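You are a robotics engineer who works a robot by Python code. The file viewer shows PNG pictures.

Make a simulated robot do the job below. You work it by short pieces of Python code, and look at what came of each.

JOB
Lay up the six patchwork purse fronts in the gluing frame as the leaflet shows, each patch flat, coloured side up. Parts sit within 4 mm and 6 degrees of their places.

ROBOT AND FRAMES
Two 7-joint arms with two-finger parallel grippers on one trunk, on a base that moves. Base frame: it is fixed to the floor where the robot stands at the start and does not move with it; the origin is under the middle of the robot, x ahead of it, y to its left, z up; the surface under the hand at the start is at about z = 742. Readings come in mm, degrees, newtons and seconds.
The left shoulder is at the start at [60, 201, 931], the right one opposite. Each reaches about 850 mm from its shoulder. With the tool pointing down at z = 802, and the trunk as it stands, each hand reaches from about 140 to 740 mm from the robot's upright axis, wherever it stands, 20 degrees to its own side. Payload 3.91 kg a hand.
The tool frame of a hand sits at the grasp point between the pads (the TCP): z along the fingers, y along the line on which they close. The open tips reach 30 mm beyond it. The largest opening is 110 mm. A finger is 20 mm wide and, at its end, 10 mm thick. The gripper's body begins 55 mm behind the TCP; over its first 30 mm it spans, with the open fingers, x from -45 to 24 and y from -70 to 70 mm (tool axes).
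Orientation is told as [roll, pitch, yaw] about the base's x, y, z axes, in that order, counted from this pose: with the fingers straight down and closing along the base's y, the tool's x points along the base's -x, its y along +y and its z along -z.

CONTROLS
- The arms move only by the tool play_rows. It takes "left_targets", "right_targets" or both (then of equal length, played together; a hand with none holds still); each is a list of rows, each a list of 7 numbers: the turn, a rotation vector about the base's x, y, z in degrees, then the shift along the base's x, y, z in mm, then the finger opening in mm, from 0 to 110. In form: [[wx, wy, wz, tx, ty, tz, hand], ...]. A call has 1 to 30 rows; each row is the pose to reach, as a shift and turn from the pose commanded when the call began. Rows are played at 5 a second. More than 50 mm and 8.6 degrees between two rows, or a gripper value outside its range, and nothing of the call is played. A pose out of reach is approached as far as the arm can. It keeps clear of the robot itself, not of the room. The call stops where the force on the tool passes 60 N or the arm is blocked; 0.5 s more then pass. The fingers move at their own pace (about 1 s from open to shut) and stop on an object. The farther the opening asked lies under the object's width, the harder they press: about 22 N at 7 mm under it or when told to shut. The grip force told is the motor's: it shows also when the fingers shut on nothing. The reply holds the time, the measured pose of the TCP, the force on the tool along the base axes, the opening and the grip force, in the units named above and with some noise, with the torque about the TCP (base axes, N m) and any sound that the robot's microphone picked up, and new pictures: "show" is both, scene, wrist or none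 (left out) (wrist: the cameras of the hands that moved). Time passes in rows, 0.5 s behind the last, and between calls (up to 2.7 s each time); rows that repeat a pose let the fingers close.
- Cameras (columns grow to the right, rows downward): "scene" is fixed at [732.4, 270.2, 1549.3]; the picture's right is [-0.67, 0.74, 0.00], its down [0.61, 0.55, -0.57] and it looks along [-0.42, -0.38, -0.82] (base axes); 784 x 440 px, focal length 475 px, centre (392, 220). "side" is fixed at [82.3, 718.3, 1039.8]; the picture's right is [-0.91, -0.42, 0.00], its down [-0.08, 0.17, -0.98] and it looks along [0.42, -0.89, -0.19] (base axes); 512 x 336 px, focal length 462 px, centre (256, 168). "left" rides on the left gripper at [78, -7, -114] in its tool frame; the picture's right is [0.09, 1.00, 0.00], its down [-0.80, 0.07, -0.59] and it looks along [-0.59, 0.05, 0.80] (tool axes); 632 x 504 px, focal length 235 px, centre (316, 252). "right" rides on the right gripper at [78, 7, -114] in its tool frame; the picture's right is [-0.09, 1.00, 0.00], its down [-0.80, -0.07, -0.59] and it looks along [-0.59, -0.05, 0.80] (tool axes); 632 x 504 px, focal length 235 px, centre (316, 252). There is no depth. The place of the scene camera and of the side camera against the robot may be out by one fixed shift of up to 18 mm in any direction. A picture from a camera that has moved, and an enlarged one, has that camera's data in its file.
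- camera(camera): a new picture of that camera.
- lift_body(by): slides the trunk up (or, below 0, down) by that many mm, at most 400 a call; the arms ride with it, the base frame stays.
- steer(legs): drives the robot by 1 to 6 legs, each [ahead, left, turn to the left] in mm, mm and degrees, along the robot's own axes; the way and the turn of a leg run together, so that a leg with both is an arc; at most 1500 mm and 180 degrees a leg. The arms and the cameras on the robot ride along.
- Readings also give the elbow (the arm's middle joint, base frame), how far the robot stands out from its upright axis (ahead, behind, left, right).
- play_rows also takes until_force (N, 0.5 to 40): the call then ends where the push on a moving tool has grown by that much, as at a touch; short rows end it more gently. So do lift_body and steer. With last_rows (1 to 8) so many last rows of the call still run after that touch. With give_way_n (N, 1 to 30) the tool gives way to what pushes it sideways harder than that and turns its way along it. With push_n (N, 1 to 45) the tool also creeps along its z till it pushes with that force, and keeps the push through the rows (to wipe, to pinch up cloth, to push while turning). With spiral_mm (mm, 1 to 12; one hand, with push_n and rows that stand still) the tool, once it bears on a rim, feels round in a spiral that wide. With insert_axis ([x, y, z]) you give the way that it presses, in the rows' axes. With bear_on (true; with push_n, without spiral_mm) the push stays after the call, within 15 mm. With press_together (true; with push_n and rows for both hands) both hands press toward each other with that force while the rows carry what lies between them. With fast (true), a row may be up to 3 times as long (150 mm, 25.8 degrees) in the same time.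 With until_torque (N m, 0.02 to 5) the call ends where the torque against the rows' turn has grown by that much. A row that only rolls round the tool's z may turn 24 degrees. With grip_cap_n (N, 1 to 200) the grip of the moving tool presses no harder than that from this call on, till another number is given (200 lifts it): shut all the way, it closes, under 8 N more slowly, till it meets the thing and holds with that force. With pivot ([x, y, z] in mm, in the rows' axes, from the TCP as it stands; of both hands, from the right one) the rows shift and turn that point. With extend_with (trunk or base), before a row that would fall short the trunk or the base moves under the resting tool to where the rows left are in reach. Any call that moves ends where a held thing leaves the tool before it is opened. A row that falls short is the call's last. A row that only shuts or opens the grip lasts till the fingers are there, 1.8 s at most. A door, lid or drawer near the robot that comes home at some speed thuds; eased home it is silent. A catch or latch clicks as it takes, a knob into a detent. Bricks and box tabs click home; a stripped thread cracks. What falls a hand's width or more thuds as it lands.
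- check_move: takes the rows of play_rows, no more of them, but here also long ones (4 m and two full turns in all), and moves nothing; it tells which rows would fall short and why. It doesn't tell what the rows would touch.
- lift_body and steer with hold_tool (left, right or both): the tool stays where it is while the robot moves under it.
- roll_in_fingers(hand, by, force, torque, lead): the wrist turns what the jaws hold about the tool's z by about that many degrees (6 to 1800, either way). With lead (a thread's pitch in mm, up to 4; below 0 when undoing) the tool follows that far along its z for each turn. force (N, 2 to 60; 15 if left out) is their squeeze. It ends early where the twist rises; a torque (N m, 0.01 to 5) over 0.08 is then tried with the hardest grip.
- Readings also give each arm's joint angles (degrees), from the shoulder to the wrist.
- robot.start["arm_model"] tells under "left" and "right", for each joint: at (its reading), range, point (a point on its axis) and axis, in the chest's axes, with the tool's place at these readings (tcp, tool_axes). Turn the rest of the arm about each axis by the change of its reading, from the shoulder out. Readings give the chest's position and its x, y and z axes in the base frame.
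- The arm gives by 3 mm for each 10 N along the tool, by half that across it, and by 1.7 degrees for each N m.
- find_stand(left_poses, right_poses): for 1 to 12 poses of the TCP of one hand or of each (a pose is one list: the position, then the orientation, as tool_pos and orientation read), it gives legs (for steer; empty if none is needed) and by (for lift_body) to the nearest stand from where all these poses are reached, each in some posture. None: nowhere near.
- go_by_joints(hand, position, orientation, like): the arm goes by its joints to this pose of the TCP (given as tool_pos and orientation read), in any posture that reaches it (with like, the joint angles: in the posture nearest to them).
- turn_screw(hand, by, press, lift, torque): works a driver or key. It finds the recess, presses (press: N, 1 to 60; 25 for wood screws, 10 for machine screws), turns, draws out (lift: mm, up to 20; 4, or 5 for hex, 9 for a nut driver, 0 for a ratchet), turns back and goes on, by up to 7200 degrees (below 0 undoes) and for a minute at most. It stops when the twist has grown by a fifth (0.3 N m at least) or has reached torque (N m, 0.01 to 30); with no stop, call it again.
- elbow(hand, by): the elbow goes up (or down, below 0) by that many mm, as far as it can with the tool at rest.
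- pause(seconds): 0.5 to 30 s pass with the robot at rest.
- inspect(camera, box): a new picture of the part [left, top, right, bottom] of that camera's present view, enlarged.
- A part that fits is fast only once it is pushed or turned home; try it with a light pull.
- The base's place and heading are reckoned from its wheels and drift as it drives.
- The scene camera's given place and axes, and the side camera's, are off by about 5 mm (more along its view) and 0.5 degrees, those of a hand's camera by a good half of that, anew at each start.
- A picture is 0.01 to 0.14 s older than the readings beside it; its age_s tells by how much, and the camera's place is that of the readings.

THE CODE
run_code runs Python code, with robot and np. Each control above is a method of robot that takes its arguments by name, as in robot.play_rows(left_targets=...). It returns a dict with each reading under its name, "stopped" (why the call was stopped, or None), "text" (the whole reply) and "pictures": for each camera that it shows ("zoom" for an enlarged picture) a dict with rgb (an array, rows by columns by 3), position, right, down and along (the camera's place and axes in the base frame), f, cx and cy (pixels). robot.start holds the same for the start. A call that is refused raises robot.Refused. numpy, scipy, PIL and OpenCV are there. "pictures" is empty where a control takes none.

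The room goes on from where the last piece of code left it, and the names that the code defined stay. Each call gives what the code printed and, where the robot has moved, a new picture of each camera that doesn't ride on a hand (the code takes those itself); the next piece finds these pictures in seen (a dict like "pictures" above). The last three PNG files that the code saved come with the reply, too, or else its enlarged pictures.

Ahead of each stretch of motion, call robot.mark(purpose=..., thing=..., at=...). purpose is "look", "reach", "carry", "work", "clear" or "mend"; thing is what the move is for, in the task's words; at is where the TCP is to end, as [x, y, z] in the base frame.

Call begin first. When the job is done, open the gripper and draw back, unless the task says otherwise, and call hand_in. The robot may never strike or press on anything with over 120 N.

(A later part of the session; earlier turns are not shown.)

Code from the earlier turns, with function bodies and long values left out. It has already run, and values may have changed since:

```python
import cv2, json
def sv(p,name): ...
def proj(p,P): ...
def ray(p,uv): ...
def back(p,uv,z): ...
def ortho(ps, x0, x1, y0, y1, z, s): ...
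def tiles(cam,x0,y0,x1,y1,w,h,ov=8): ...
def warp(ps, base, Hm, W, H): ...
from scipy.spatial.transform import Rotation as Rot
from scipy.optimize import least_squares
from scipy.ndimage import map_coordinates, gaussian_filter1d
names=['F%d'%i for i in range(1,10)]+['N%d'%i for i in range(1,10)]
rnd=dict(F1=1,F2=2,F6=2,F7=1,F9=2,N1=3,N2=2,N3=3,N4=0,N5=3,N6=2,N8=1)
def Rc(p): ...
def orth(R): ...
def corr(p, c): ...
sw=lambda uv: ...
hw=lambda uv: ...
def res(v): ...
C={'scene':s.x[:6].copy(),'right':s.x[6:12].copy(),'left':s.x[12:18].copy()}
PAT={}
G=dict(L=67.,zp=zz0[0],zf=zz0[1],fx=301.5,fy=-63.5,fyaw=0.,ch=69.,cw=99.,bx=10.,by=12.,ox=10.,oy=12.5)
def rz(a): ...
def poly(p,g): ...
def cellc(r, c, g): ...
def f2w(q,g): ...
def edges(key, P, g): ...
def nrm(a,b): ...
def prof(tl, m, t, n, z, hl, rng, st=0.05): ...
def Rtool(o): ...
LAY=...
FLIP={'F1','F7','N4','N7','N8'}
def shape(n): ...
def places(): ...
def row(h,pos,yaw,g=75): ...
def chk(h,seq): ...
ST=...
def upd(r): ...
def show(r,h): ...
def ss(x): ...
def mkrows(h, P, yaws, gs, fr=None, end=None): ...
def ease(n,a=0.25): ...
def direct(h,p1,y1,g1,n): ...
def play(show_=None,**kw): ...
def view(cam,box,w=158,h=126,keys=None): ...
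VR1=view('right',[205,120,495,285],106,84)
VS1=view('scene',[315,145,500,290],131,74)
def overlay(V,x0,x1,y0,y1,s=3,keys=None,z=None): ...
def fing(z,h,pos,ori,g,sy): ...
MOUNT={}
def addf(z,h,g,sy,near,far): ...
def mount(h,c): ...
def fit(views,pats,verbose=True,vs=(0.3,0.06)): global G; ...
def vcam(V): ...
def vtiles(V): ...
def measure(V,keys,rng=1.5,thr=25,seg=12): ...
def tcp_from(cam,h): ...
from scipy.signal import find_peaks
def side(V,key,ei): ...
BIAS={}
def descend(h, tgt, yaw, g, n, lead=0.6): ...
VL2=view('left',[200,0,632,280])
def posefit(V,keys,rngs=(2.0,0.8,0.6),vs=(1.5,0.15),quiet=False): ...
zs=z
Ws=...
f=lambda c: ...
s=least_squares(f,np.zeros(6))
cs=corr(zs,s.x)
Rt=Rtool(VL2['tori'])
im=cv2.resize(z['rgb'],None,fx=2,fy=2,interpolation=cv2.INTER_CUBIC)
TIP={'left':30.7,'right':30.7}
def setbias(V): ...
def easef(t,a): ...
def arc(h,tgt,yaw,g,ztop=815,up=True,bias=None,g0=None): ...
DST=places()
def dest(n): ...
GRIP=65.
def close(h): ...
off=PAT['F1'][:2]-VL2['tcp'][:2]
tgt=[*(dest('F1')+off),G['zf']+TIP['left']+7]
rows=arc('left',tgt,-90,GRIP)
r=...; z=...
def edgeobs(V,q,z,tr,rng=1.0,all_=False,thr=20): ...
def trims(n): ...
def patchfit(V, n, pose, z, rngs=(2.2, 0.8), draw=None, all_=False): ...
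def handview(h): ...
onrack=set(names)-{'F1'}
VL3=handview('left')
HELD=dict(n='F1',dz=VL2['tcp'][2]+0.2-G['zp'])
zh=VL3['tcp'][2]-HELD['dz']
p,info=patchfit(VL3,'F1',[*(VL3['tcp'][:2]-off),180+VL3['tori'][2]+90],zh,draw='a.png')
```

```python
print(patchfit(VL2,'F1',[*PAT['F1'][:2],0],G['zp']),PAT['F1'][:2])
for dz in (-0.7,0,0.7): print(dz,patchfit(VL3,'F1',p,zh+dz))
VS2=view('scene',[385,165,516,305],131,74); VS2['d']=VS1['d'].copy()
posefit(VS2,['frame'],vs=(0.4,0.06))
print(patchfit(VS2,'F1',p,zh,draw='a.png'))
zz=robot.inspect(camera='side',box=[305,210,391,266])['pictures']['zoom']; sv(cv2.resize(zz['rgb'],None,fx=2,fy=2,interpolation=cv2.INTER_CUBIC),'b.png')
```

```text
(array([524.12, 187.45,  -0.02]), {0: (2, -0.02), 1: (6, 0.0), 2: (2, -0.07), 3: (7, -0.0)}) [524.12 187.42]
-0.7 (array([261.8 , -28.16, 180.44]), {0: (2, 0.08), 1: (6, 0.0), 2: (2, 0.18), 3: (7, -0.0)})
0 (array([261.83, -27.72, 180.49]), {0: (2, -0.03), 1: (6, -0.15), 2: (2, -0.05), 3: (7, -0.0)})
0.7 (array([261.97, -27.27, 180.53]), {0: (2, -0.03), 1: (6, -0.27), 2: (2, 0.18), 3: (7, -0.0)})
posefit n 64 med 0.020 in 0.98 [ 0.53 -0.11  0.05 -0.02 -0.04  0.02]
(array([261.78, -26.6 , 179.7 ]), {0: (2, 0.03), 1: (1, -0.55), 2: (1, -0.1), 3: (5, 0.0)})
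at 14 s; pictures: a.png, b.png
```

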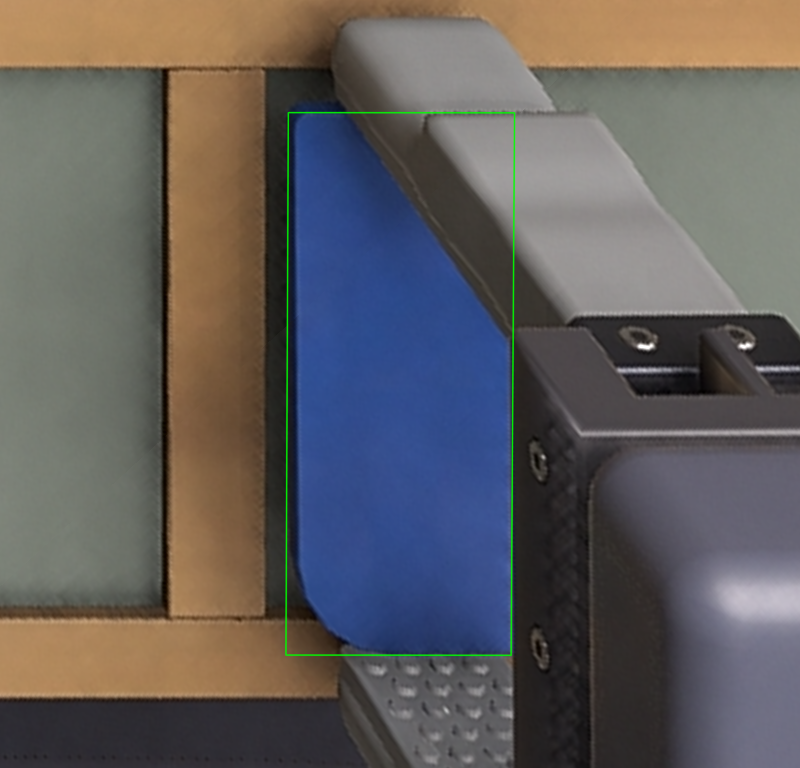

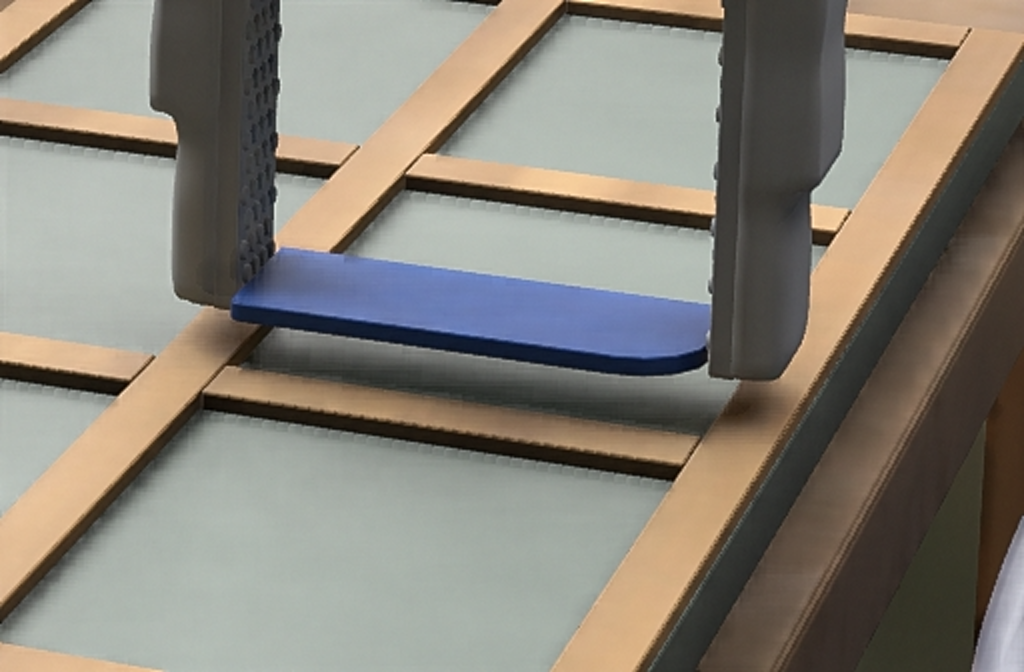

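```python
def lower_rows(V,p,zh,n,tipz,nrows=2,extra=np.zeros(3),tgt=None):
    h=V['cam']; Rt=Rtool(V['tori']); loc=Rt.T@(np.array([*p[:2],zh])-V['tcp'])
    want=(180 if n in FLIP else 0)+G['fyaw']; dy=(want-p[2]+180)%360-180
    Rn=Rtool([0,0,V['tori'][2]+dy]); d=dest(n) if tgt is None else tgt
    t1=np.array([*(d-(Rn@loc)[:2]),tipz+TIP[h]]); dt=t1-V['tcp']+extra
    rv=np.degrees(Rot.from_matrix(Rn@Rt.T).as_rotvec()); print('correction',dt,rv)
    rows=[]
    for i in range(1,nrows+1):
        a=[0.6,1][i-1] if nrows==2 else i/nrows
        rows.append([float(x) for x in (*rv,dt[0],dt[1],dt[2]*a,ST[h]['g'])])
    return rows,dt,rv
HELD['dz']+=0.4; zh-=0.4
p,info=patchfit(VL3,'F1',p,zh); print(p,info)
rows,dt,rv=lower_rows(VL3,p,zh,'F1',G['zf']+0.8)
p0=ST['left']['pos'].copy()
r=play(left_targets=rows); print('moved',ST['left']['pos']-p0)
VL4=handview('left'); VL4['d']=VL3['d'].copy(); posefit(VL4,['frame']+sorted(onrack))
zh=VL4['tcp'][2]-HELD['dz']
p,info=patchfit(VL4,'F1',[*dest('F1'),180],zh,draw='a.png'); print(p,info,'err',p[:2]-dest('F1'),'tips over bars',VL4['tcp'][2]-TIP['left']-G['zf'])
zz=robot.inspect(camera='side',box=[305,210,391,266])['pictures']['zoom']; sv(cv2.resize(zz['rgb'],None,fx=2,fy=2,interpolation=cv2.INTER_CUBIC),'b.png')
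```

```text
[261.82 -27.99 180.49] {0: (2, 0.05), 1: (6, -0.05), 2: (2, 0.07), 3: (7, -0.0)}
correction [-0.77 -0.31 -5.62] [-0.35 -0.31 -0.49]
left t 14.6 pos [261.2, -29.5, 783.7] ori [0.2, -0.3, -90.4] F [0.7, -0.7, 3.3] grip 67.3 6.6 stop None
    ["left joints allow a turn about the tool's z of: [190.0, -240.0]"]
moved [ 0.   0.  -6.2]
posefit n 36 med 0.019 in 0.97 tcp [261.21 -29.97 785.21] [  0.14  -0.17 -90.41] bias [-0.01  0.47 -1.51] [ 0.06 -0.13  0.01]
[261.24 -28.69 179.44] {0: (2, 0.05), 1: (6, 0.1), 2: (2, 0.05), 3: (7, -0.0)} err [ 0.03 -0.22] tips over bars 0.9591503359625904
at 15 s; pictures: scene, side, a.png, b.png
```

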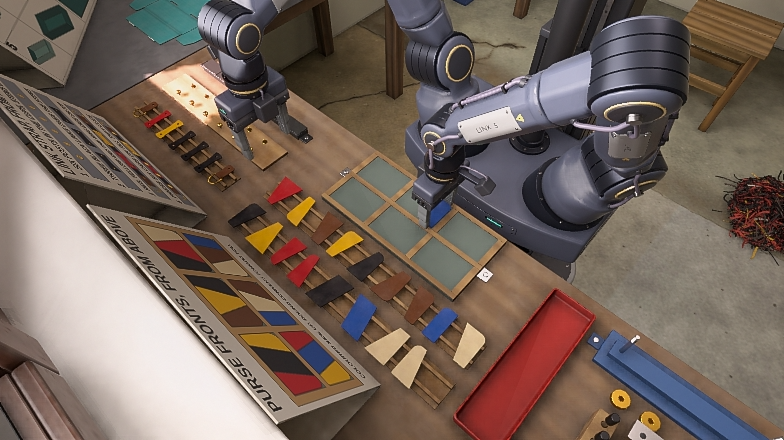

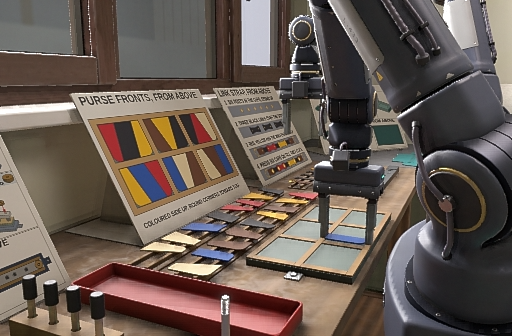

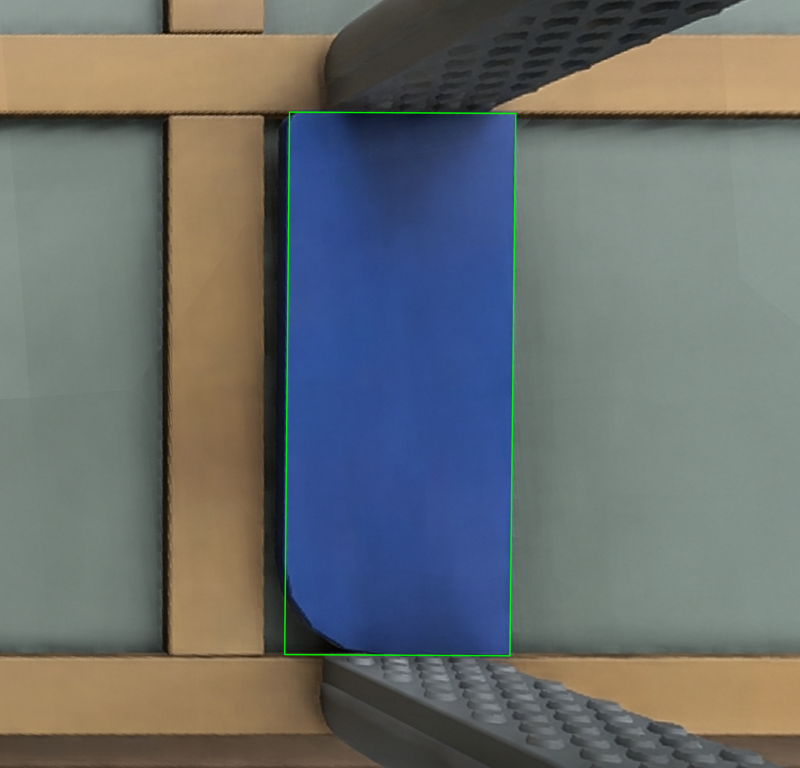

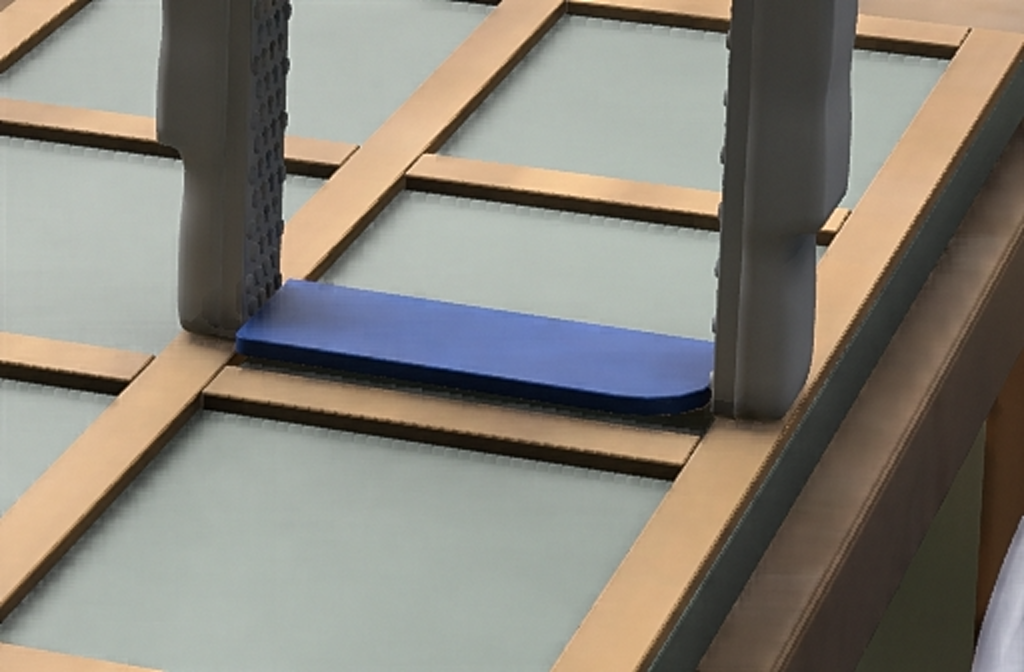

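```python
robot.mark(purpose='clear',thing='blue patch',at=[float(x) for x in ST['left']['pos']])
r=play(left_targets=[[0,0,0,0,0,0,75]])
VL5=handview('left'); VL5['d']=VL4['d'].copy(); posefit(VL5,['frame']+sorted(onrack))
for z_ in (G['zf']-0.3,G['zf']+0.3):
    p,info=patchfit(VL5,'F1',[*dest('F1'),180],z_,draw='a.png'); print(p,info,'err',p[:2]-dest('F1'))
zz=robot.inspect(camera='side',box=[305,210,391,266])['pictures']['zoom']; sv(cv2.resize(zz['rgb'],None,fx=2,fy=2,interpolation=cv2.INTER_CUBIC),'b.png')
```

```text
left t 15.6 pos [261.5, -29.5, 783.5] ori [0.1, -0.2, -90.3] F [0.9, -0.4, 1.6] grip 74.2 0.0 stop None
    ["left joints allow a turn about the tool's z of: [190.0, -240.0]"]
posefit n 37 med 0.026 in 0.95 tcp [261.5  -29.94 785.09] [ -0.05  -0.12 -90.43] bias [ 0.    0.44 -1.59] [ 0.15 -0.08  0.13]
[261.4  -28.77 179.66] {0: (2, 0.08), 1: (6, 0.08), 2: (2, 0.08), 3: (7, -0.0)} err [ 0.19 -0.31]
[260.19 -28.37 179.66] {0: (2, 0.0), 1: (6, -0.05), 3: (7, -0.0)} err [-1.02  0.09]
at 16 s; pictures: scene, side, a.png, b.png
```

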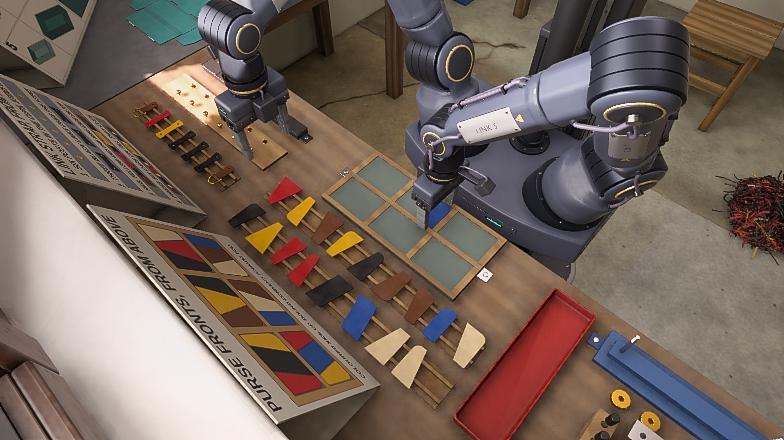

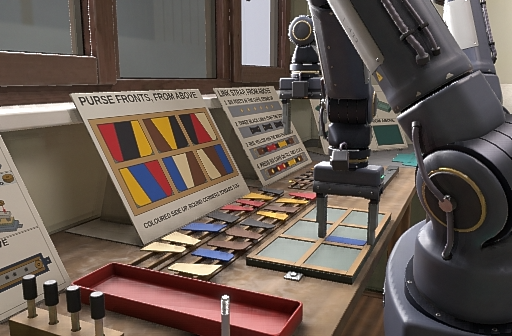

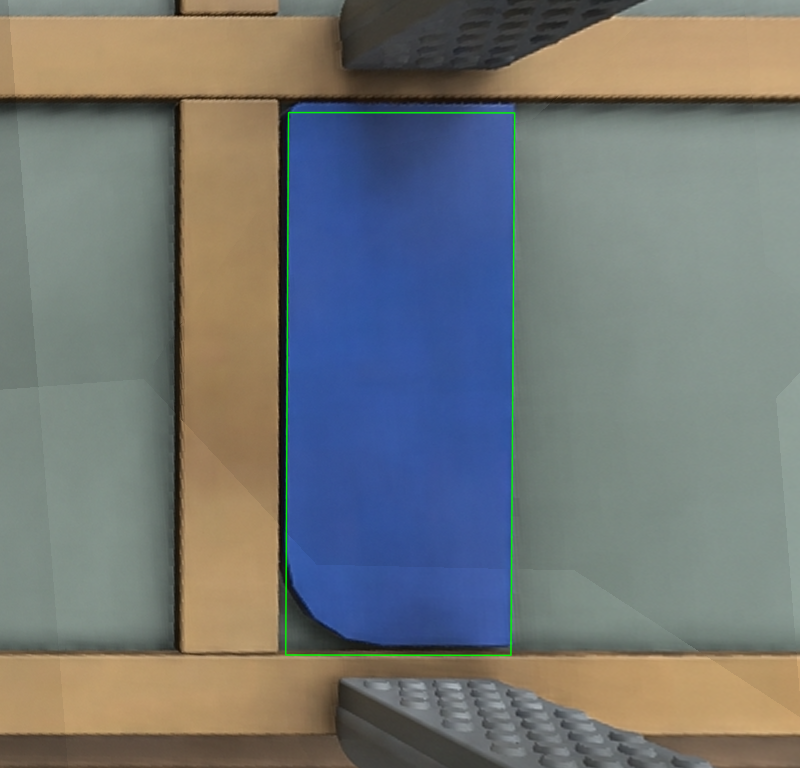

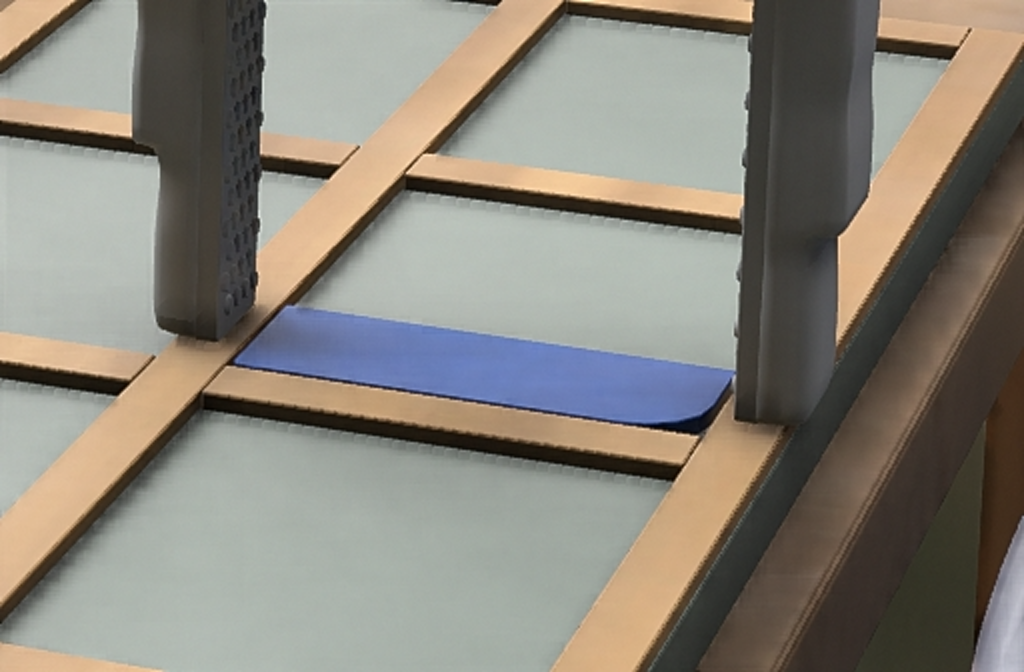

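```python
CMD={'left':dict(pos=np.array([261.75,-29.15,783.5]),R=Rot.from_euler('xyz',[0.15,-0.25,-90.35],degrees=True)),
     'right':dict(pos=np.array([435.44,-301.24,930.]),R=Rot.from_euler('xyz',[0.15,-0.15,89.95],degrees=True))}
def cori(h): return CMD[h]['R'].as_euler('xyz',degrees=True)
def mkrows(h,P,yaws,gs,fr,end=(0,0)):
    p0=CMD[h]['pos']; o=cori(h); rows=[]
    for p,y,g,f in zip(P,yaws,gs,fr):
        Rn=Rot.from_euler('xyz',[o[0]*(1-f)+end[0]*f,o[1]*(1-f)+end[1]*f,y],degrees=True)
        rows.append([float(x) for x in (*np.degrees((Rn*CMD[h]['R'].inv()).as_rotvec()),*(np.array(p)-p0),g)])
    return rows
class Halt(Exception): pass
def play(**kw):
    r=robot.play_rows(**kw); upd(r)
    for h in ('left','right'):
        if h+'_targets' in kw:
            l=kw[h+'_targets'][-1]; ST[h]['g']=l[6]
            CMD[h]['pos']=CMD[h]['pos']+l[3:6]; CMD[h]['R']=Rot.from_rotvec(np.radians(l[:3]))*CMD[h]['R']
            print(' ',h,'t',r['time_s'],'read-cmd',ST[h]['pos']-CMD[h]['pos'],ST[h]['ori']-cori(h),'F',r[h+'_contact_force'],'grip',r[h+'_grip_width'],r[h+'_grasp_force'],'j7',r[h+'_joint angles'][6],'chest z',r['chest position'][2],r['robot x, y, heading'])
    extra=[l for l in r['text'].split('\n') if not any(l.startswith(k) for k in ('left','right','time_s','trunk','robot x','stands','chest'))]
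    if extra: print('   ',extra)
    if r['stopped']: raise Halt(r['stopped'])
    return r
ERR={'left':[('pick',np.array([523.5,188.6]),90,np.array([-1.6,-0.5,1.9])),('hover',np.array([262.,-29.6]),-90,np.array([-0.4,-0.7,1.55]))],
     'right':[('pick',np.array([435.,-302.]),90,np.array([-0.65,-1.2,0.9])),('hover',np.array([435.,-302.]),90,np.array([-0.3,-1.0,0.9]))]}
def err(h,kind,xy,yaw):
    E=[e for e in ERR[h] if e[0]==kind]
    w=np.array([1/(np.sum((e[1]-xy)**2)+60**2+(80**2 if abs(e[2]-yaw)>90 else 0))**1.5 for e in E])
    return (w[:,None]*np.array([e[3] for e in E])).sum(0)/w.sum()
def arc(h,p1,y1,g,ztop=815,tail=1.7,fall=4.2):
    p0=CMD[h]['pos']; y0=cori(h)[2]; p1=np.array(p1)
    a=0.15 if abs(y1-y0)>120 else 0.3
    nm=max(np.linalg.norm((p1-p0)[:2])/42/(1-a),abs(y1-y0)/8.4/(1-a),5); n=int(np.ceil(nm+1.3+tail))
    i=np.arange(1,n+1); u=easef((i-1.3)/(n-1.3-tail),a)
    zt=max(ztop,p0[2]); zu=p0[2]+(zt-p0[2])*np.sin(np.pi/2*np.clip(i/3.5,0,1))**1.3; w=ss((n-i)/fall)
    zz=zu*w+p1[2]*(1-w)
    P=[np.array([*(p0[:2]+(p1[:2]-p0[:2])*uu),z_]) for uu,z_ in zip(u,zz)]
    return mkrows(h,P,y0+(y1-y0)*u,[g]*n,u)
def edgeobs(V,q,z,tr,rng=1.0,all_=False,thr=20):
    tl=vtiles(V); cam=vcam(V); out=[]
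    for i in range(4):
        a,b=q[i],q[(i+1)%4]; ta,tb=tr[i],tr[(i+1)%4]; t,n=nrm(a,b); Ln=np.linalg.norm(b-a)-ta-tb
        if Ln<2: continue
        k=max(2,int(Ln/8)) if Ln>8 else 1
        for j in range(k):
            m=a+t*(ta+(j+.5)*Ln/k); d=cam['position']-[*m,z]; sl=(d[:2]@n)/d[2]
            if sl>0.02 and not all_: continue
            s,pr,mmpx=prof(tl,m,t,n,z,min(3,Ln/k/2),rng+1)
            if s is None: continue
            gr=np.linalg.norm(gaussian_filter1d(pr,max(0.1,mmpx*0.6)/0.05,axis=0,order=1),axis=1)/0.05*(np.abs(s)<=rng)
            pk,_=find_peaks(gr,height=max(0.3*gr.max(),thr/3/max(mmpx,.2)))
            if len(pk)==0: continue
            ii=pk[0]   # the first clear edge, going outward
            for k2 in pk[1:]:
                if s[k2]-s[pk[0]]<0.5 and gr[k2]>gr[ii]: ii=k2
            if abs(s[ii])>rng-0.1: continue
            out.append((i,m+n*s[ii],sl))
    return out
TIP['left']=31.3; TIP['right']=31.3
PLACED={}
PLACED['F1']=patchfit(VL5,'F1',[*dest('F1'),180],G['zf']+0.1)[0]; print(PLACED['F1']-[*dest('F1'),180])
def graspy(n):
    q=poly(PAT[n],G)-PAT[n][:2]; y=q[:,1].copy()
    if n in rnd: y[rnd[n]]-=np.sign(y[rnd[n]]-y[rnd[n]^1])*10
    lo=max(y[1],y[2]); hi=min(y[0],y[3])
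    return 0.65*(lo+hi)/2
print({n:round(graspy(n),1) for n in names})
lastd={'left':VL5['d'].copy(),'right':VR1['d'].copy()}
def locate(h,kind=None,yaw=None):
    V=handview(h); V['cmd']=CMD[h]['pos'].copy(); V['cori']=cori(h); V['d']=lastd[h].copy()
    keys=['frame']+sorted(onrack)
    posefit(V,keys,rngs=(3.0,1.2,0.6),quiet=True)
    if V['q'][2]<0.75:
        V['d']=np.zeros(6); posefit(V,keys,rngs=(3.5,1.5,0.6),quiet=True)
    lastd[h]=V['d'].copy()
    print('  fit n %d med %.3f in %.2f'%V['q'],'tcp',V['tcp'],V['tori'],'true-cmd',V['tcp']-V['cmd'],V['tori']-V['cori'])
    if V['q'][2]<0.7 or V['q'][0]<12: raise Halt('poor camera fit')
    if kind: ERR[h].append((kind,V['tcp'][:2].copy(),yaw,V['tcp']-V['cmd']))
    return V
def pick_target(h,n): return np.array([PAT[n][0],PAT[n][1]+graspy(n),G['zp']-3.9+TIP[h]])
LABEL=dict(F1='blue',F2='cream',F3='cream',F4='blue',F5='black',F6='red',F7='red',F8='yellow',F9='black',N1='cream',N2='blue',N3='brown',N4='brown',N5='black',N6='yellow',N7='brown',N8='yellow',N9='red')
def reach(h,n,yaw):
    t=pick_target(h,n); rows=arc(h,t-err(h,'pick',t[:2],yaw),yaw,75,ztop=812,tail=2.6,fall=4.5)
    c=robot.check_move(**{h+'_targets':rows})['text']
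    if 'every row is in reach' not in c: raise Halt(c)
    robot.mark(purpose='reach',thing=LABEL[n]+' patch',at=[float(x) for x in t])
    play(**{h+'_targets':rows}); V=locate(h,'pick',yaw)
    print('  at',n,'off',V['tcp']-t); return V
V=reach('left','F3',-90); Vp=V
sv(V['tiles'][-1],'a.png')
```

```text
[ 0.18 -0.04 -0.32]
{'F1': np.float64(3.2), 'F2': np.float64(0.0), 'F3': np.float64(3.5), 'F4': np.float64(0.0), 'F5': np.float64(0.2), 'F6': np.float64(0.3), 'F7': np.float64(0.4), 'F8': np.float64(0.0), 'F9': np.float64(0.0), 'N1': np.float64(0.3), 'N2': np.float64(3.3), 'N3': np.float64(-0.0), 'N4': np.float64(0.3), 'N5': np.float64(-0.0), 'N6': np.float64(0.3), 'N7': np.float64(3.5), 'N8': np.float64(0.3), 'N9': np.float64(0.2)}
  left t 18.7 read-cmd [-1.05 -0.01  1.18] [-0.2 -0.1  0.2] F [-0.2, 0.7, 0.6] grip 74.3 0.1 j7 -49.0 chest z 931.2 [-2.8, -0.3, 0.1]
  fit n 26 med 0.011 in 0.96 tcp [525.4   86.92 780.93] [ -0.24  -0.15 -89.92] true-cmd [-0.25 -0.49  1.72] [-0.24 -0.15  0.08]
  at F3 off [ 1.35  0.01 -0.18]
at 19 s; pictures: scene, side, a.png
```

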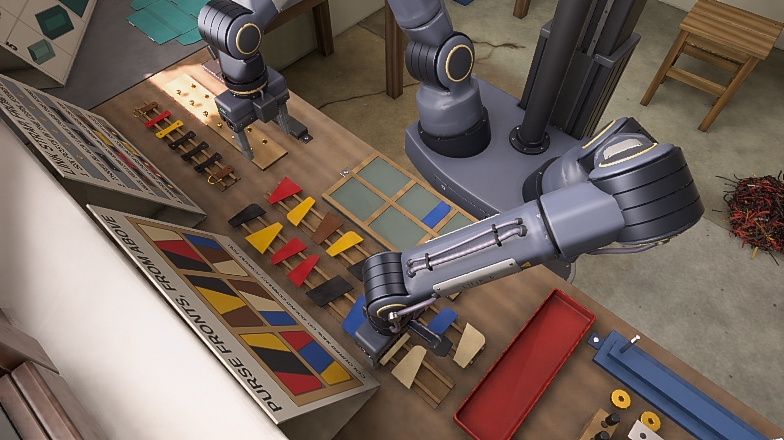

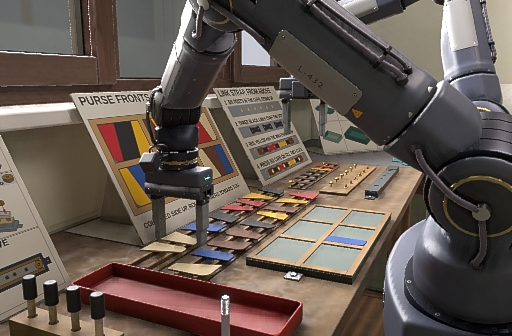

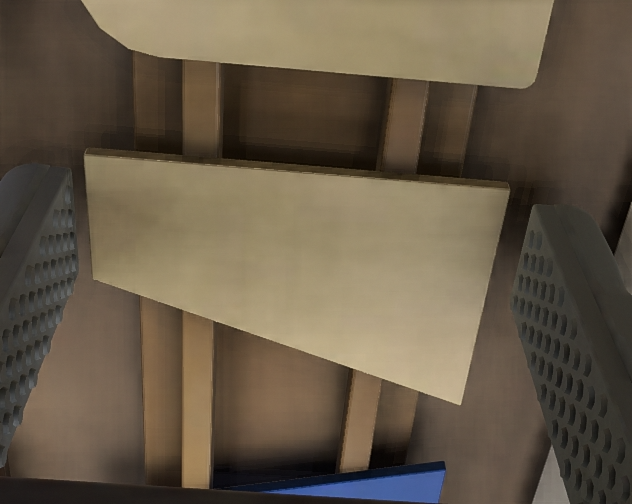

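```python
CELL={n:k for k,ns in LAY.items() for n in ns}
def corners(n,p):
    q=(poly(PAT[n],G)-PAT[n][:2])@rz(p[2]).T+p[:2]
    return q[[2,3,0,1]] if n in FLIP else q     # TL,TR,BR,BL as seen in the frame
def nominal(n): return np.array([*f2w(DST[n],G),(180 if n in FLIP else 0)+G['fyaw']])
def cellwalls(k):
    c=f2w(cellc(*k,G),G); return c[0]+G['ch']/2,c[0]-G['ch']/2,c[1]+G['cw']/2,c[1]-G['cw']/2
def gaps(k,poses):
    ns=LAY[k]; Q=[corners(n,poses[n]) for n in ns]; xt,xb,yl,yr=cellwalls(k)
    def yat(a,b,x): return a[1]+(b[1]-a[1])*(x-a[0])/(b[0]-a[0])
    out=[]
    for x in (xt-1,xb+1):
        Ls=[yat(q[0],q[3],x) for q in Q]; Rs=[yat(q[1],q[2],x) for q in Q]
        out.append([yl-Ls[0],Rs[0]-Ls[1],Rs[1]-Ls[2],Rs[2]-yr])
    return np.array(out)
def dest(n):
    k=CELL[n]; ns=LAY[k]; free=[m for m in ns if m not in PLACED or m==n]
    def poses(v):
        P={m:PLACED[m] for m in ns if m not in free}
        for m,d in zip(free,v): P[m]=nominal(m)+[0,d,0]
        return P
    f=lambda v:np.exp(-1.5*(gaps(k,poses(v))-[0.85,1.3,1.3,0.85])).ravel()
    return poses(least_squares(f,np.zeros(len(free))).x)[n][:2]
def grip(h,n):
    global HELD
    r=close(h)
    if not(65.8<r[h+'_grip_width']<69 and r[h+'_grasp_force']>3): raise Halt('odd grip')
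    onrack.discard(n); V=locate(h)
    p,info=patchfit(V,n,[V['tcp'][0],PAT[n][1],0],G['zp'])
    Rt=Rtool(V['tori']); HELD=dict(n=n,loc=Rt.T@(np.array([*p[:2],G['zp']])-V['tcp']),yaw=p[2]-V['tori'][2])
    print('  gripped',p-[*PAT[n][:2],0],info,'loc',HELD['loc']); return V
def held(V,draw=None):
    n=HELD['n']; w=V['tcp']+Rtool(V['tori'])@HELD['loc']; p0=np.array([*w[:2],V['tori'][2]+HELD['yaw']])
    p,info=patchfit(V,n,p0,w[2],draw=draw)
    e=p-[*dest(n),nominal(n)[2]]; e[2]=(e[2]+180)%360-180
    print('  held: slip',p-p0,info,'ERR',e,'tips over bars',round(V['tcp'][2]-TIP[V['cam']]-G['zf'],2))
    return p,w[2],e,p-p0
def carry(h,yaw):
    n=HELD['n']; d=dest(n); t=np.array([*(d-(Rtool([0,0,yaw])@HELD['loc'])[:2]),G['zf']+TIP[h]+6])
    rows=arc(h,t-err(h,'hover',t[:2],yaw),yaw,GRIP)
    c=robot.check_move(**{h+'_targets':rows})['text']
    if 'every row is in reach' not in c: raise Halt(c)
    robot.mark(purpose='carry',thing=LABEL[n]+' patch',at=[float(t[0]),float(t[1]),float(t[2]-5.5)])
    r=play(**{h+'_targets':rows})
    if not(65.8<r[h+'_grip_width']<69): raise Halt('lost')
    return locate(h,'hover',yaw)
def lower(V,tipz=0.7,nrows=2,gain=0.75):
    h=V['cam']; n=HELD['n']; p,zh,e,slip=held(V)
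    if np.abs(slip[:2]).max()>1.2 or abs(slip[2])>1: raise Halt('slip')
    Rt=Rtool(V['tori']); loc=Rt.T@(np.array([*p[:2],zh])-V['tcp'])
    Rn=Rtool([0,0,V['tori'][2]-e[2]])
    rv=Rot.from_matrix(Rn@Rt.T).as_rotvec()*gain; Rn=Rot.from_rotvec(rv).as_matrix()@Rt
    dt=np.array([*(dest(n)-(Rn@loc)[:2]),G['zf']+tipz+TIP[h]])-V['tcp']; rv=np.degrees(rv)
    print('  correction',dt,rv)
    rows=[[float(x) for x in (*rv,dt[0],dt[1],dt[2]*a,GRIP)] for a in ([0.55,1] if nrows==2 else [1])]
    play(**{h+'_targets':rows}); return locate(h)
V=grip('left','F3'); V=carry('left',-90); V=lower(V); held(V,'a.png')
```

```text
left t 19.5 read-cmd [-1.55  0.19  0.68] [-0.3 -0.1  0.2] F [1.8, 0.2, -0.6] grip 67.3 6.5 j7 -49.0 chest z 931.2 [-2.8, -0.3, 0.1]
  fit n 17 med 0.015 in 1.00 tcp [524.82  87.23 780.46] [ -0.26  -0.18 -89.92] true-cmd [-0.82 -0.18  1.24] [-0.26 -0.18  0.08]
  gripped [ 0.74  0.03 -0.19] {0: (4, 0.07), 1: (8, -0.0), 2: (2, 0.08), 3: (7, 0.15)} loc [-3.76  0.08 26.75]
  left t 22.7 read-cmd [-2.23 -1.44  0.5 ] [-0.2 -0.2  0.1] F [0.0, 0.6, 0.3] grip 67.3 7.0 j7 -2.4 chest z 930.0 [-2.8, -0.3, 0.1]
  fit n 40 med 0.032 in 0.82 tcp [260.92 -57.26 790.89] [ -0.45  -0.34 -90.05] true-cmd [-0.6  -0.8   1.59] [-0.45 -0.34 -0.05]
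  held: slip [-0.01 -0.04  0.09] {0: (4, 0.05), 1: (8, -0.0), 2: (2, 0.08), 3: (7, 0.25)} ERR [-0.42 -0.3  -0.23] tips over bars 6.04
  correction [ 0.25  0.18 -5.34] [ 0.26 -0.34  0.17]
  left t 23.3 read-cmd [-1.68 -0.62  1.64] [-0.24 -0.16  0.03] F [0.3, -0.5, 0.6] grip 67.3 6.8 j7 -1.5 chest z 930.1 [-2.8, -0.3, 0.1]
  fit n 34 med 0.015 in 0.97 tcp [261.01 -57.29 785.12] [ -0.04   0.3  -89.97] true-cmd [-0.77 -1.01  1.17] [-0.38  0.05 -0.14]
  held: slip [ 0.06  0.08 -0.04] {0: (3, 0.05), 1: (8, 0.0), 2: (2, 0.1), 3: (7, 0.0)} ERR [-0.07  0.09 -0.28] tips over bars 0.27
at 23 s; pictures: scene, side, a.png
```

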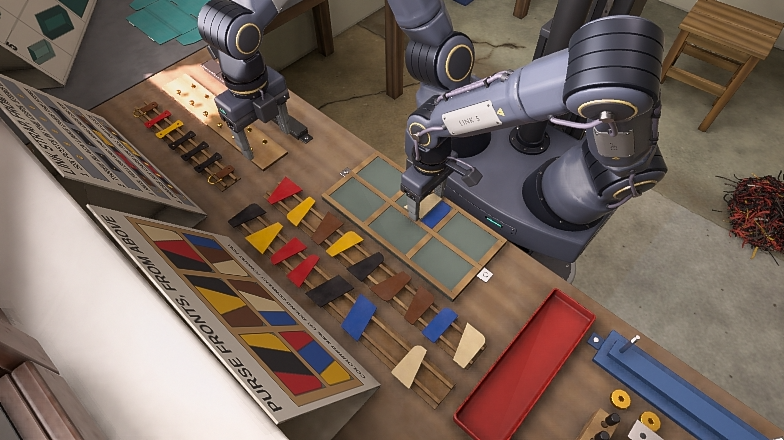

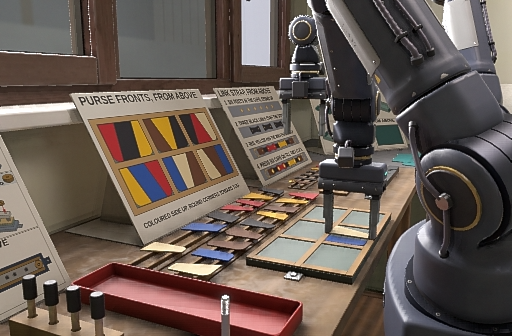

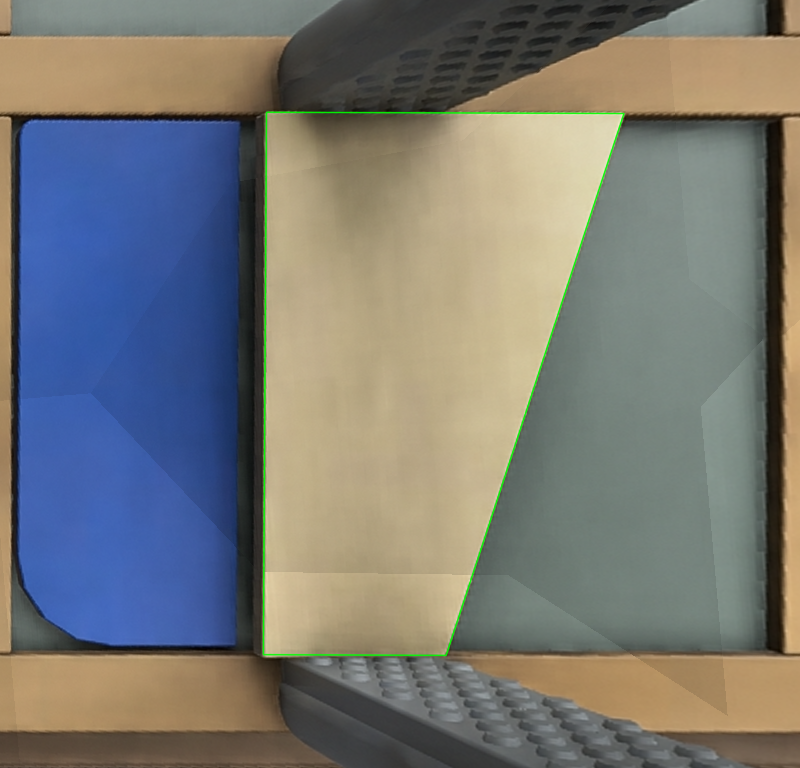

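```python
def sidezoom(xy,w=86):
    uv=proj(corr(robot.start['pictures']['side'],C['side']),[*xy,756]); h_=int(w*336/512)
    x0=int(np.clip(uv[0]-w/2,0,512-w)); y0=int(np.clip(uv[1]-h_/2,0,336-h_))
    return robot.inspect(camera='side',box=[x0,y0,x0+w,y0+h_])['pictures']['zoom']['rgb']
SHOT=[]
def release(h):
    n=HELD['n']; d=dest(n)
    robot.mark(purpose='clear',thing=LABEL[n]+' patch',at=[float(x) for x in ST[h]['pos']])
    play(**{h+'_targets':[[0,0,0,0,0,0,75]]}); V=locate(h)
    p,info=patchfit(V,n,[*d,nominal(n)[2]],G['zf']+0.1,rngs=(1.8,0.8))
    PLACED[n]=p; k=CELL[n]; P={m:PLACED.get(m,nominal(m)) for m in LAY[k]}
    print('  PLACED',n,p-nominal(n),info,'gaps',gaps(k,P).round(1).tolist())
    c=f2w(cellc(*k,G),G); o=ortho(vtiles(V),c[0]-42,c[0]+42,c[1]-58,c[1]+58,G['zf'],4)
    SHOT.append(np.hstack([o,sidezoom(c)])); sv(np.vstack(SHOT[-3:]),'placed.png')
    e=p-[*d,nominal(n)[2]]
    if abs(e[0])>0.9 or abs(e[1])>0.9 or abs(e[2])>1.2: raise Halt('check the patch')
    return V
def ok(V):
    p,zh,e,slip=held(V)
    return abs(e[0])+abs(e[2])*0.25<0.65 and abs(e[1])+abs(e[2])*0.59<0.75
def checkpick(V,n):
    h=V['cam']; o=V['tcp']-pick_target(h,n)
    if abs(o[0])>2.2 or abs(o[1])>3 or not(-1.6<o[2]<0.9): raise Halt('pick pose off')
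V=release('left')
V=reach('left','N1',-90); checkpick(V,'N1'); V=grip('left','N1'); V=carry('left',-90); V=lower(V); print(ok(V)); held(V,'a.png')
```

```text
left t 24.1 read-cmd [-1.58 -0.52  1.54] [-0.34 -0.06  0.03] F [0.6, 0.0, 0.3] grip 74.7 0.0 j7 -1.6 chest z 930.0 [-2.8, -0.3, 0.1]
  fit n 34 med 0.017 in 0.94 tcp [261.17 -57.14 785.12] [ -0.11   0.33 -89.96] true-cmd [-0.61 -0.86  1.17] [-0.45  0.07 -0.14]
  PLACED F3 [-0.35  0.41 -0.24] {0: (4, 0.0), 1: (8, -0.0), 2: (2, 0.0), 3: (7, -0.0)} gaps [[1.3, 0.8, 1.5, 1.0], [0.9, 0.9, 1.8, 1.1]]
  left t 27.5 read-cmd [-2.42  0.22  0.6 ] [-0.2  0.   0. ] F [0.6, -0.7, -0.2] grip 74.7 0.1 j7 -54.5 chest z 931.1 [-2.8, -0.3, 0.1]
  fit n 11 med 0.016 in 1.00 tcp [437.24 185.81 780.54] [ -0.31   0.16 -90.  ] true-cmd [-1.88  0.03  1.24] [-0.31  0.16  0.  ]
Traceback (most recent call last):
  File "code26", line 26, in <module>
    V=reach('left','N1',-90); checkpick(V,'N1'); V=grip('left','N1'); V=carry('left',-90); V=lower(V); print(ok(V)); held(V,'a.png')
  File "code24", line 86, in reach
    play(**{h+'_targets':rows}); V=locate(h,'pick',yaw)
                                   ~~~~~~^^^^^^^^^^^^^^
  File "code24", line 76, in locate
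    if V['q'][2]<0.7 or V['q'][0]<12: raise Halt('poor camera fit')
                                      ^^^^^^^^^^^^^^^^^^^^^^^^^^^^^
Halt: poor camera fit
at 28 s; pictures: scene, side, placed.png
```

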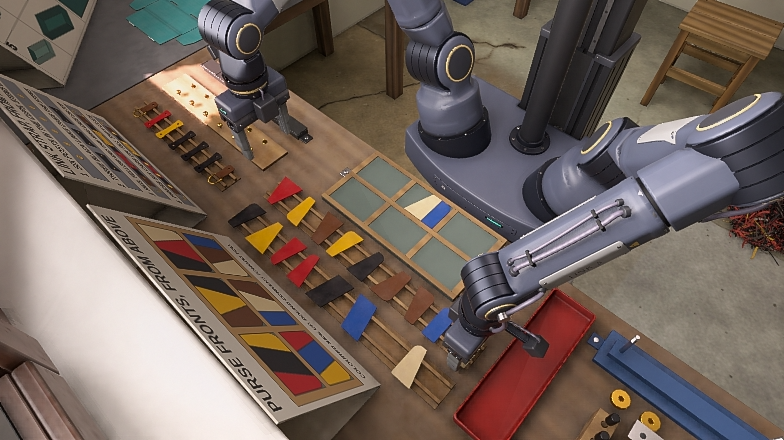

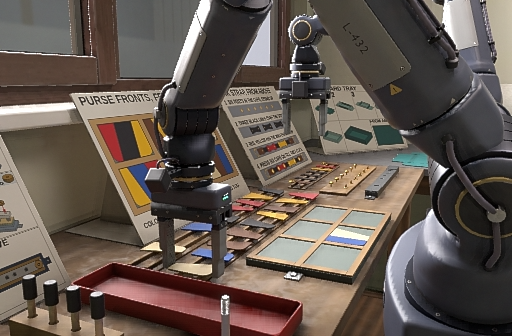

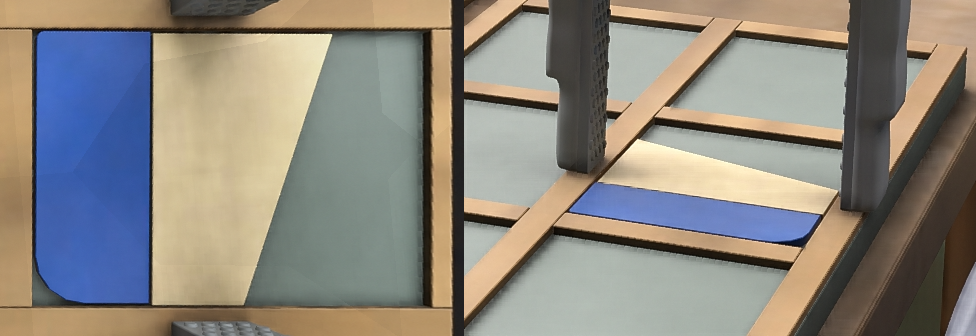

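```python
def locate(h,kind=None,yaw=None,soft=False):
    V=handview(h); V['cmd']=CMD[h]['pos'].copy(); V['cori']=cori(h); V['d']=lastd[h].copy()
    keys=['frame']+sorted(onrack)
    if soft and measure(V,keys,1.5)<16:
        V['tcp'],V['tori']=tcp_from(vcam(V),h); print('  no fit; tcp',V['tcp']); return V
    posefit(V,keys,rngs=(3.0,1.2,0.6),quiet=True)
    if V['q'][2]<0.75:
        V['d']=np.zeros(6); posefit(V,keys,rngs=(3.5,1.5,0.6),quiet=True)
    lastd[h]=V['d'].copy()
    print('  fit n %d med %.3f in %.2f'%V['q'],'tcp',V['tcp'],V['tori'],'true-cmd',V['tcp']-V['cmd'],V['tori']-V['cori'])
    if V['q'][2]<0.7 or V['q'][0]<8: raise Halt('poor camera fit')
    if kind: ERR[h].append((kind,V['tcp'][:2].copy(),yaw,V['tcp']-V['cmd']))
    return V
def grip(h,n):
    global HELD
    r=close(h)
    if not(65.8<r[h+'_grip_width']<69 and r[h+'_grasp_force']>3): raise Halt('odd grip')
    onrack.discard(n); V=locate(h,soft=True)
    p,info=patchfit(V,n,[V['tcp'][0],PAT[n][1],0],G['zp'])
    Rt=Rtool(V['tori']); HELD=dict(n=n,loc=Rt.T@(np.array([*p[:2],G['zp']])-V['tcp']),yaw=p[2]-V['tori'][2])
    print('  gripped',p-[*PAT[n][:2],0],info,'loc',HELD['loc']); return V
V=locate('left','pick',-90); print(V['tcp']-pick_target('left','N1'))
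checkpick(V,'N1'); V=grip('left','N1'); V=carry('left',-90); V=lower(V); print(ok(V)); held(V,'a.png')
```

```text
fit n 11 med 0.016 in 1.00 tcp [437.24 185.81 780.54] [ -0.31   0.15 -90.  ] true-cmd [-1.88  0.03  1.24] [-0.31  0.15  0.  ]
[-0.86  0.52 -0.58]
  left t 28.3 read-cmd [-1.22 -0.68  1.4 ] [-0.3  0.1  0. ] F [0.6, 0.2, 0.3] grip 67.6 6.4 j7 -54.6 chest z 931.1 [-2.8, -0.3, 0.1]
  no fit; tcp [437.99 185.25 780.15]
  gripped [-0.08  0.23  0.  ] {0: (2, -0.42), 1: (8, -0.0), 2: (3, -0.05), 3: (6, -0.42)} loc [-0.16  0.14 26.43]
  left t 31.9 read-cmd [-3.1  -1.84  0.13] [-0.3  0.1 -0. ] F [0.6, 0.3, 1.2] grip 67.5 6.4 j7 0.0 chest z 930.4 [-2.8, -0.3, 0.1]
  fit n 35 med 0.021 in 0.97 tcp [ 260.17 -143.46  789.26] [ -0.36   0.22 -89.99] true-cmd [-1.43 -1.4  -0.01] [-0.36  0.22  0.01]
  held: slip [-0.03 -0.02  0.09] {0: (2, -0.35), 1: (8, -0.0), 2: (3, -0.05), 3: (6, -0.25)} ERR [-1.1  -0.56  0.1 ] tips over bars 4.41
  correction [ 0.98  0.64 -3.71] [-0.16 -0.27 -0.07]
  left t 32.6 read-cmd [-1.88 -0.88  1.24] [-0.27 -0.04  0.17] F [0.0, 0.1, 0.4] grip 67.5 6.6 j7 0.2 chest z 930.4 [-2.8, -0.3, 0.1]
  fit n 36 med 0.032 in 0.92 tcp [ 261.41 -142.21  787.06] [ -0.09  -0.08 -89.98] true-cmd [-1.17 -0.78  1.5 ] [-0.36  0.08  0.09]
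  held: slip [-0.01 -0.07 -0.  ] {0: (2, -0.35), 1: (8, -0.0), 2: (3, -0.05), 3: (6, -0.15)} ERR [0.3  0.5  0.02] tips over bars 2.21
True
  held: slip [-0.01 -0.07 -0.  ] {0: (2, -0.35), 1: (8, -0.0), 2: (3, -0.05), 3: (6, -0.15)} ERR [0.3  0.5  0.02] tips over bars 2.21
at 33 s; pictures: scene, side, a.png
```

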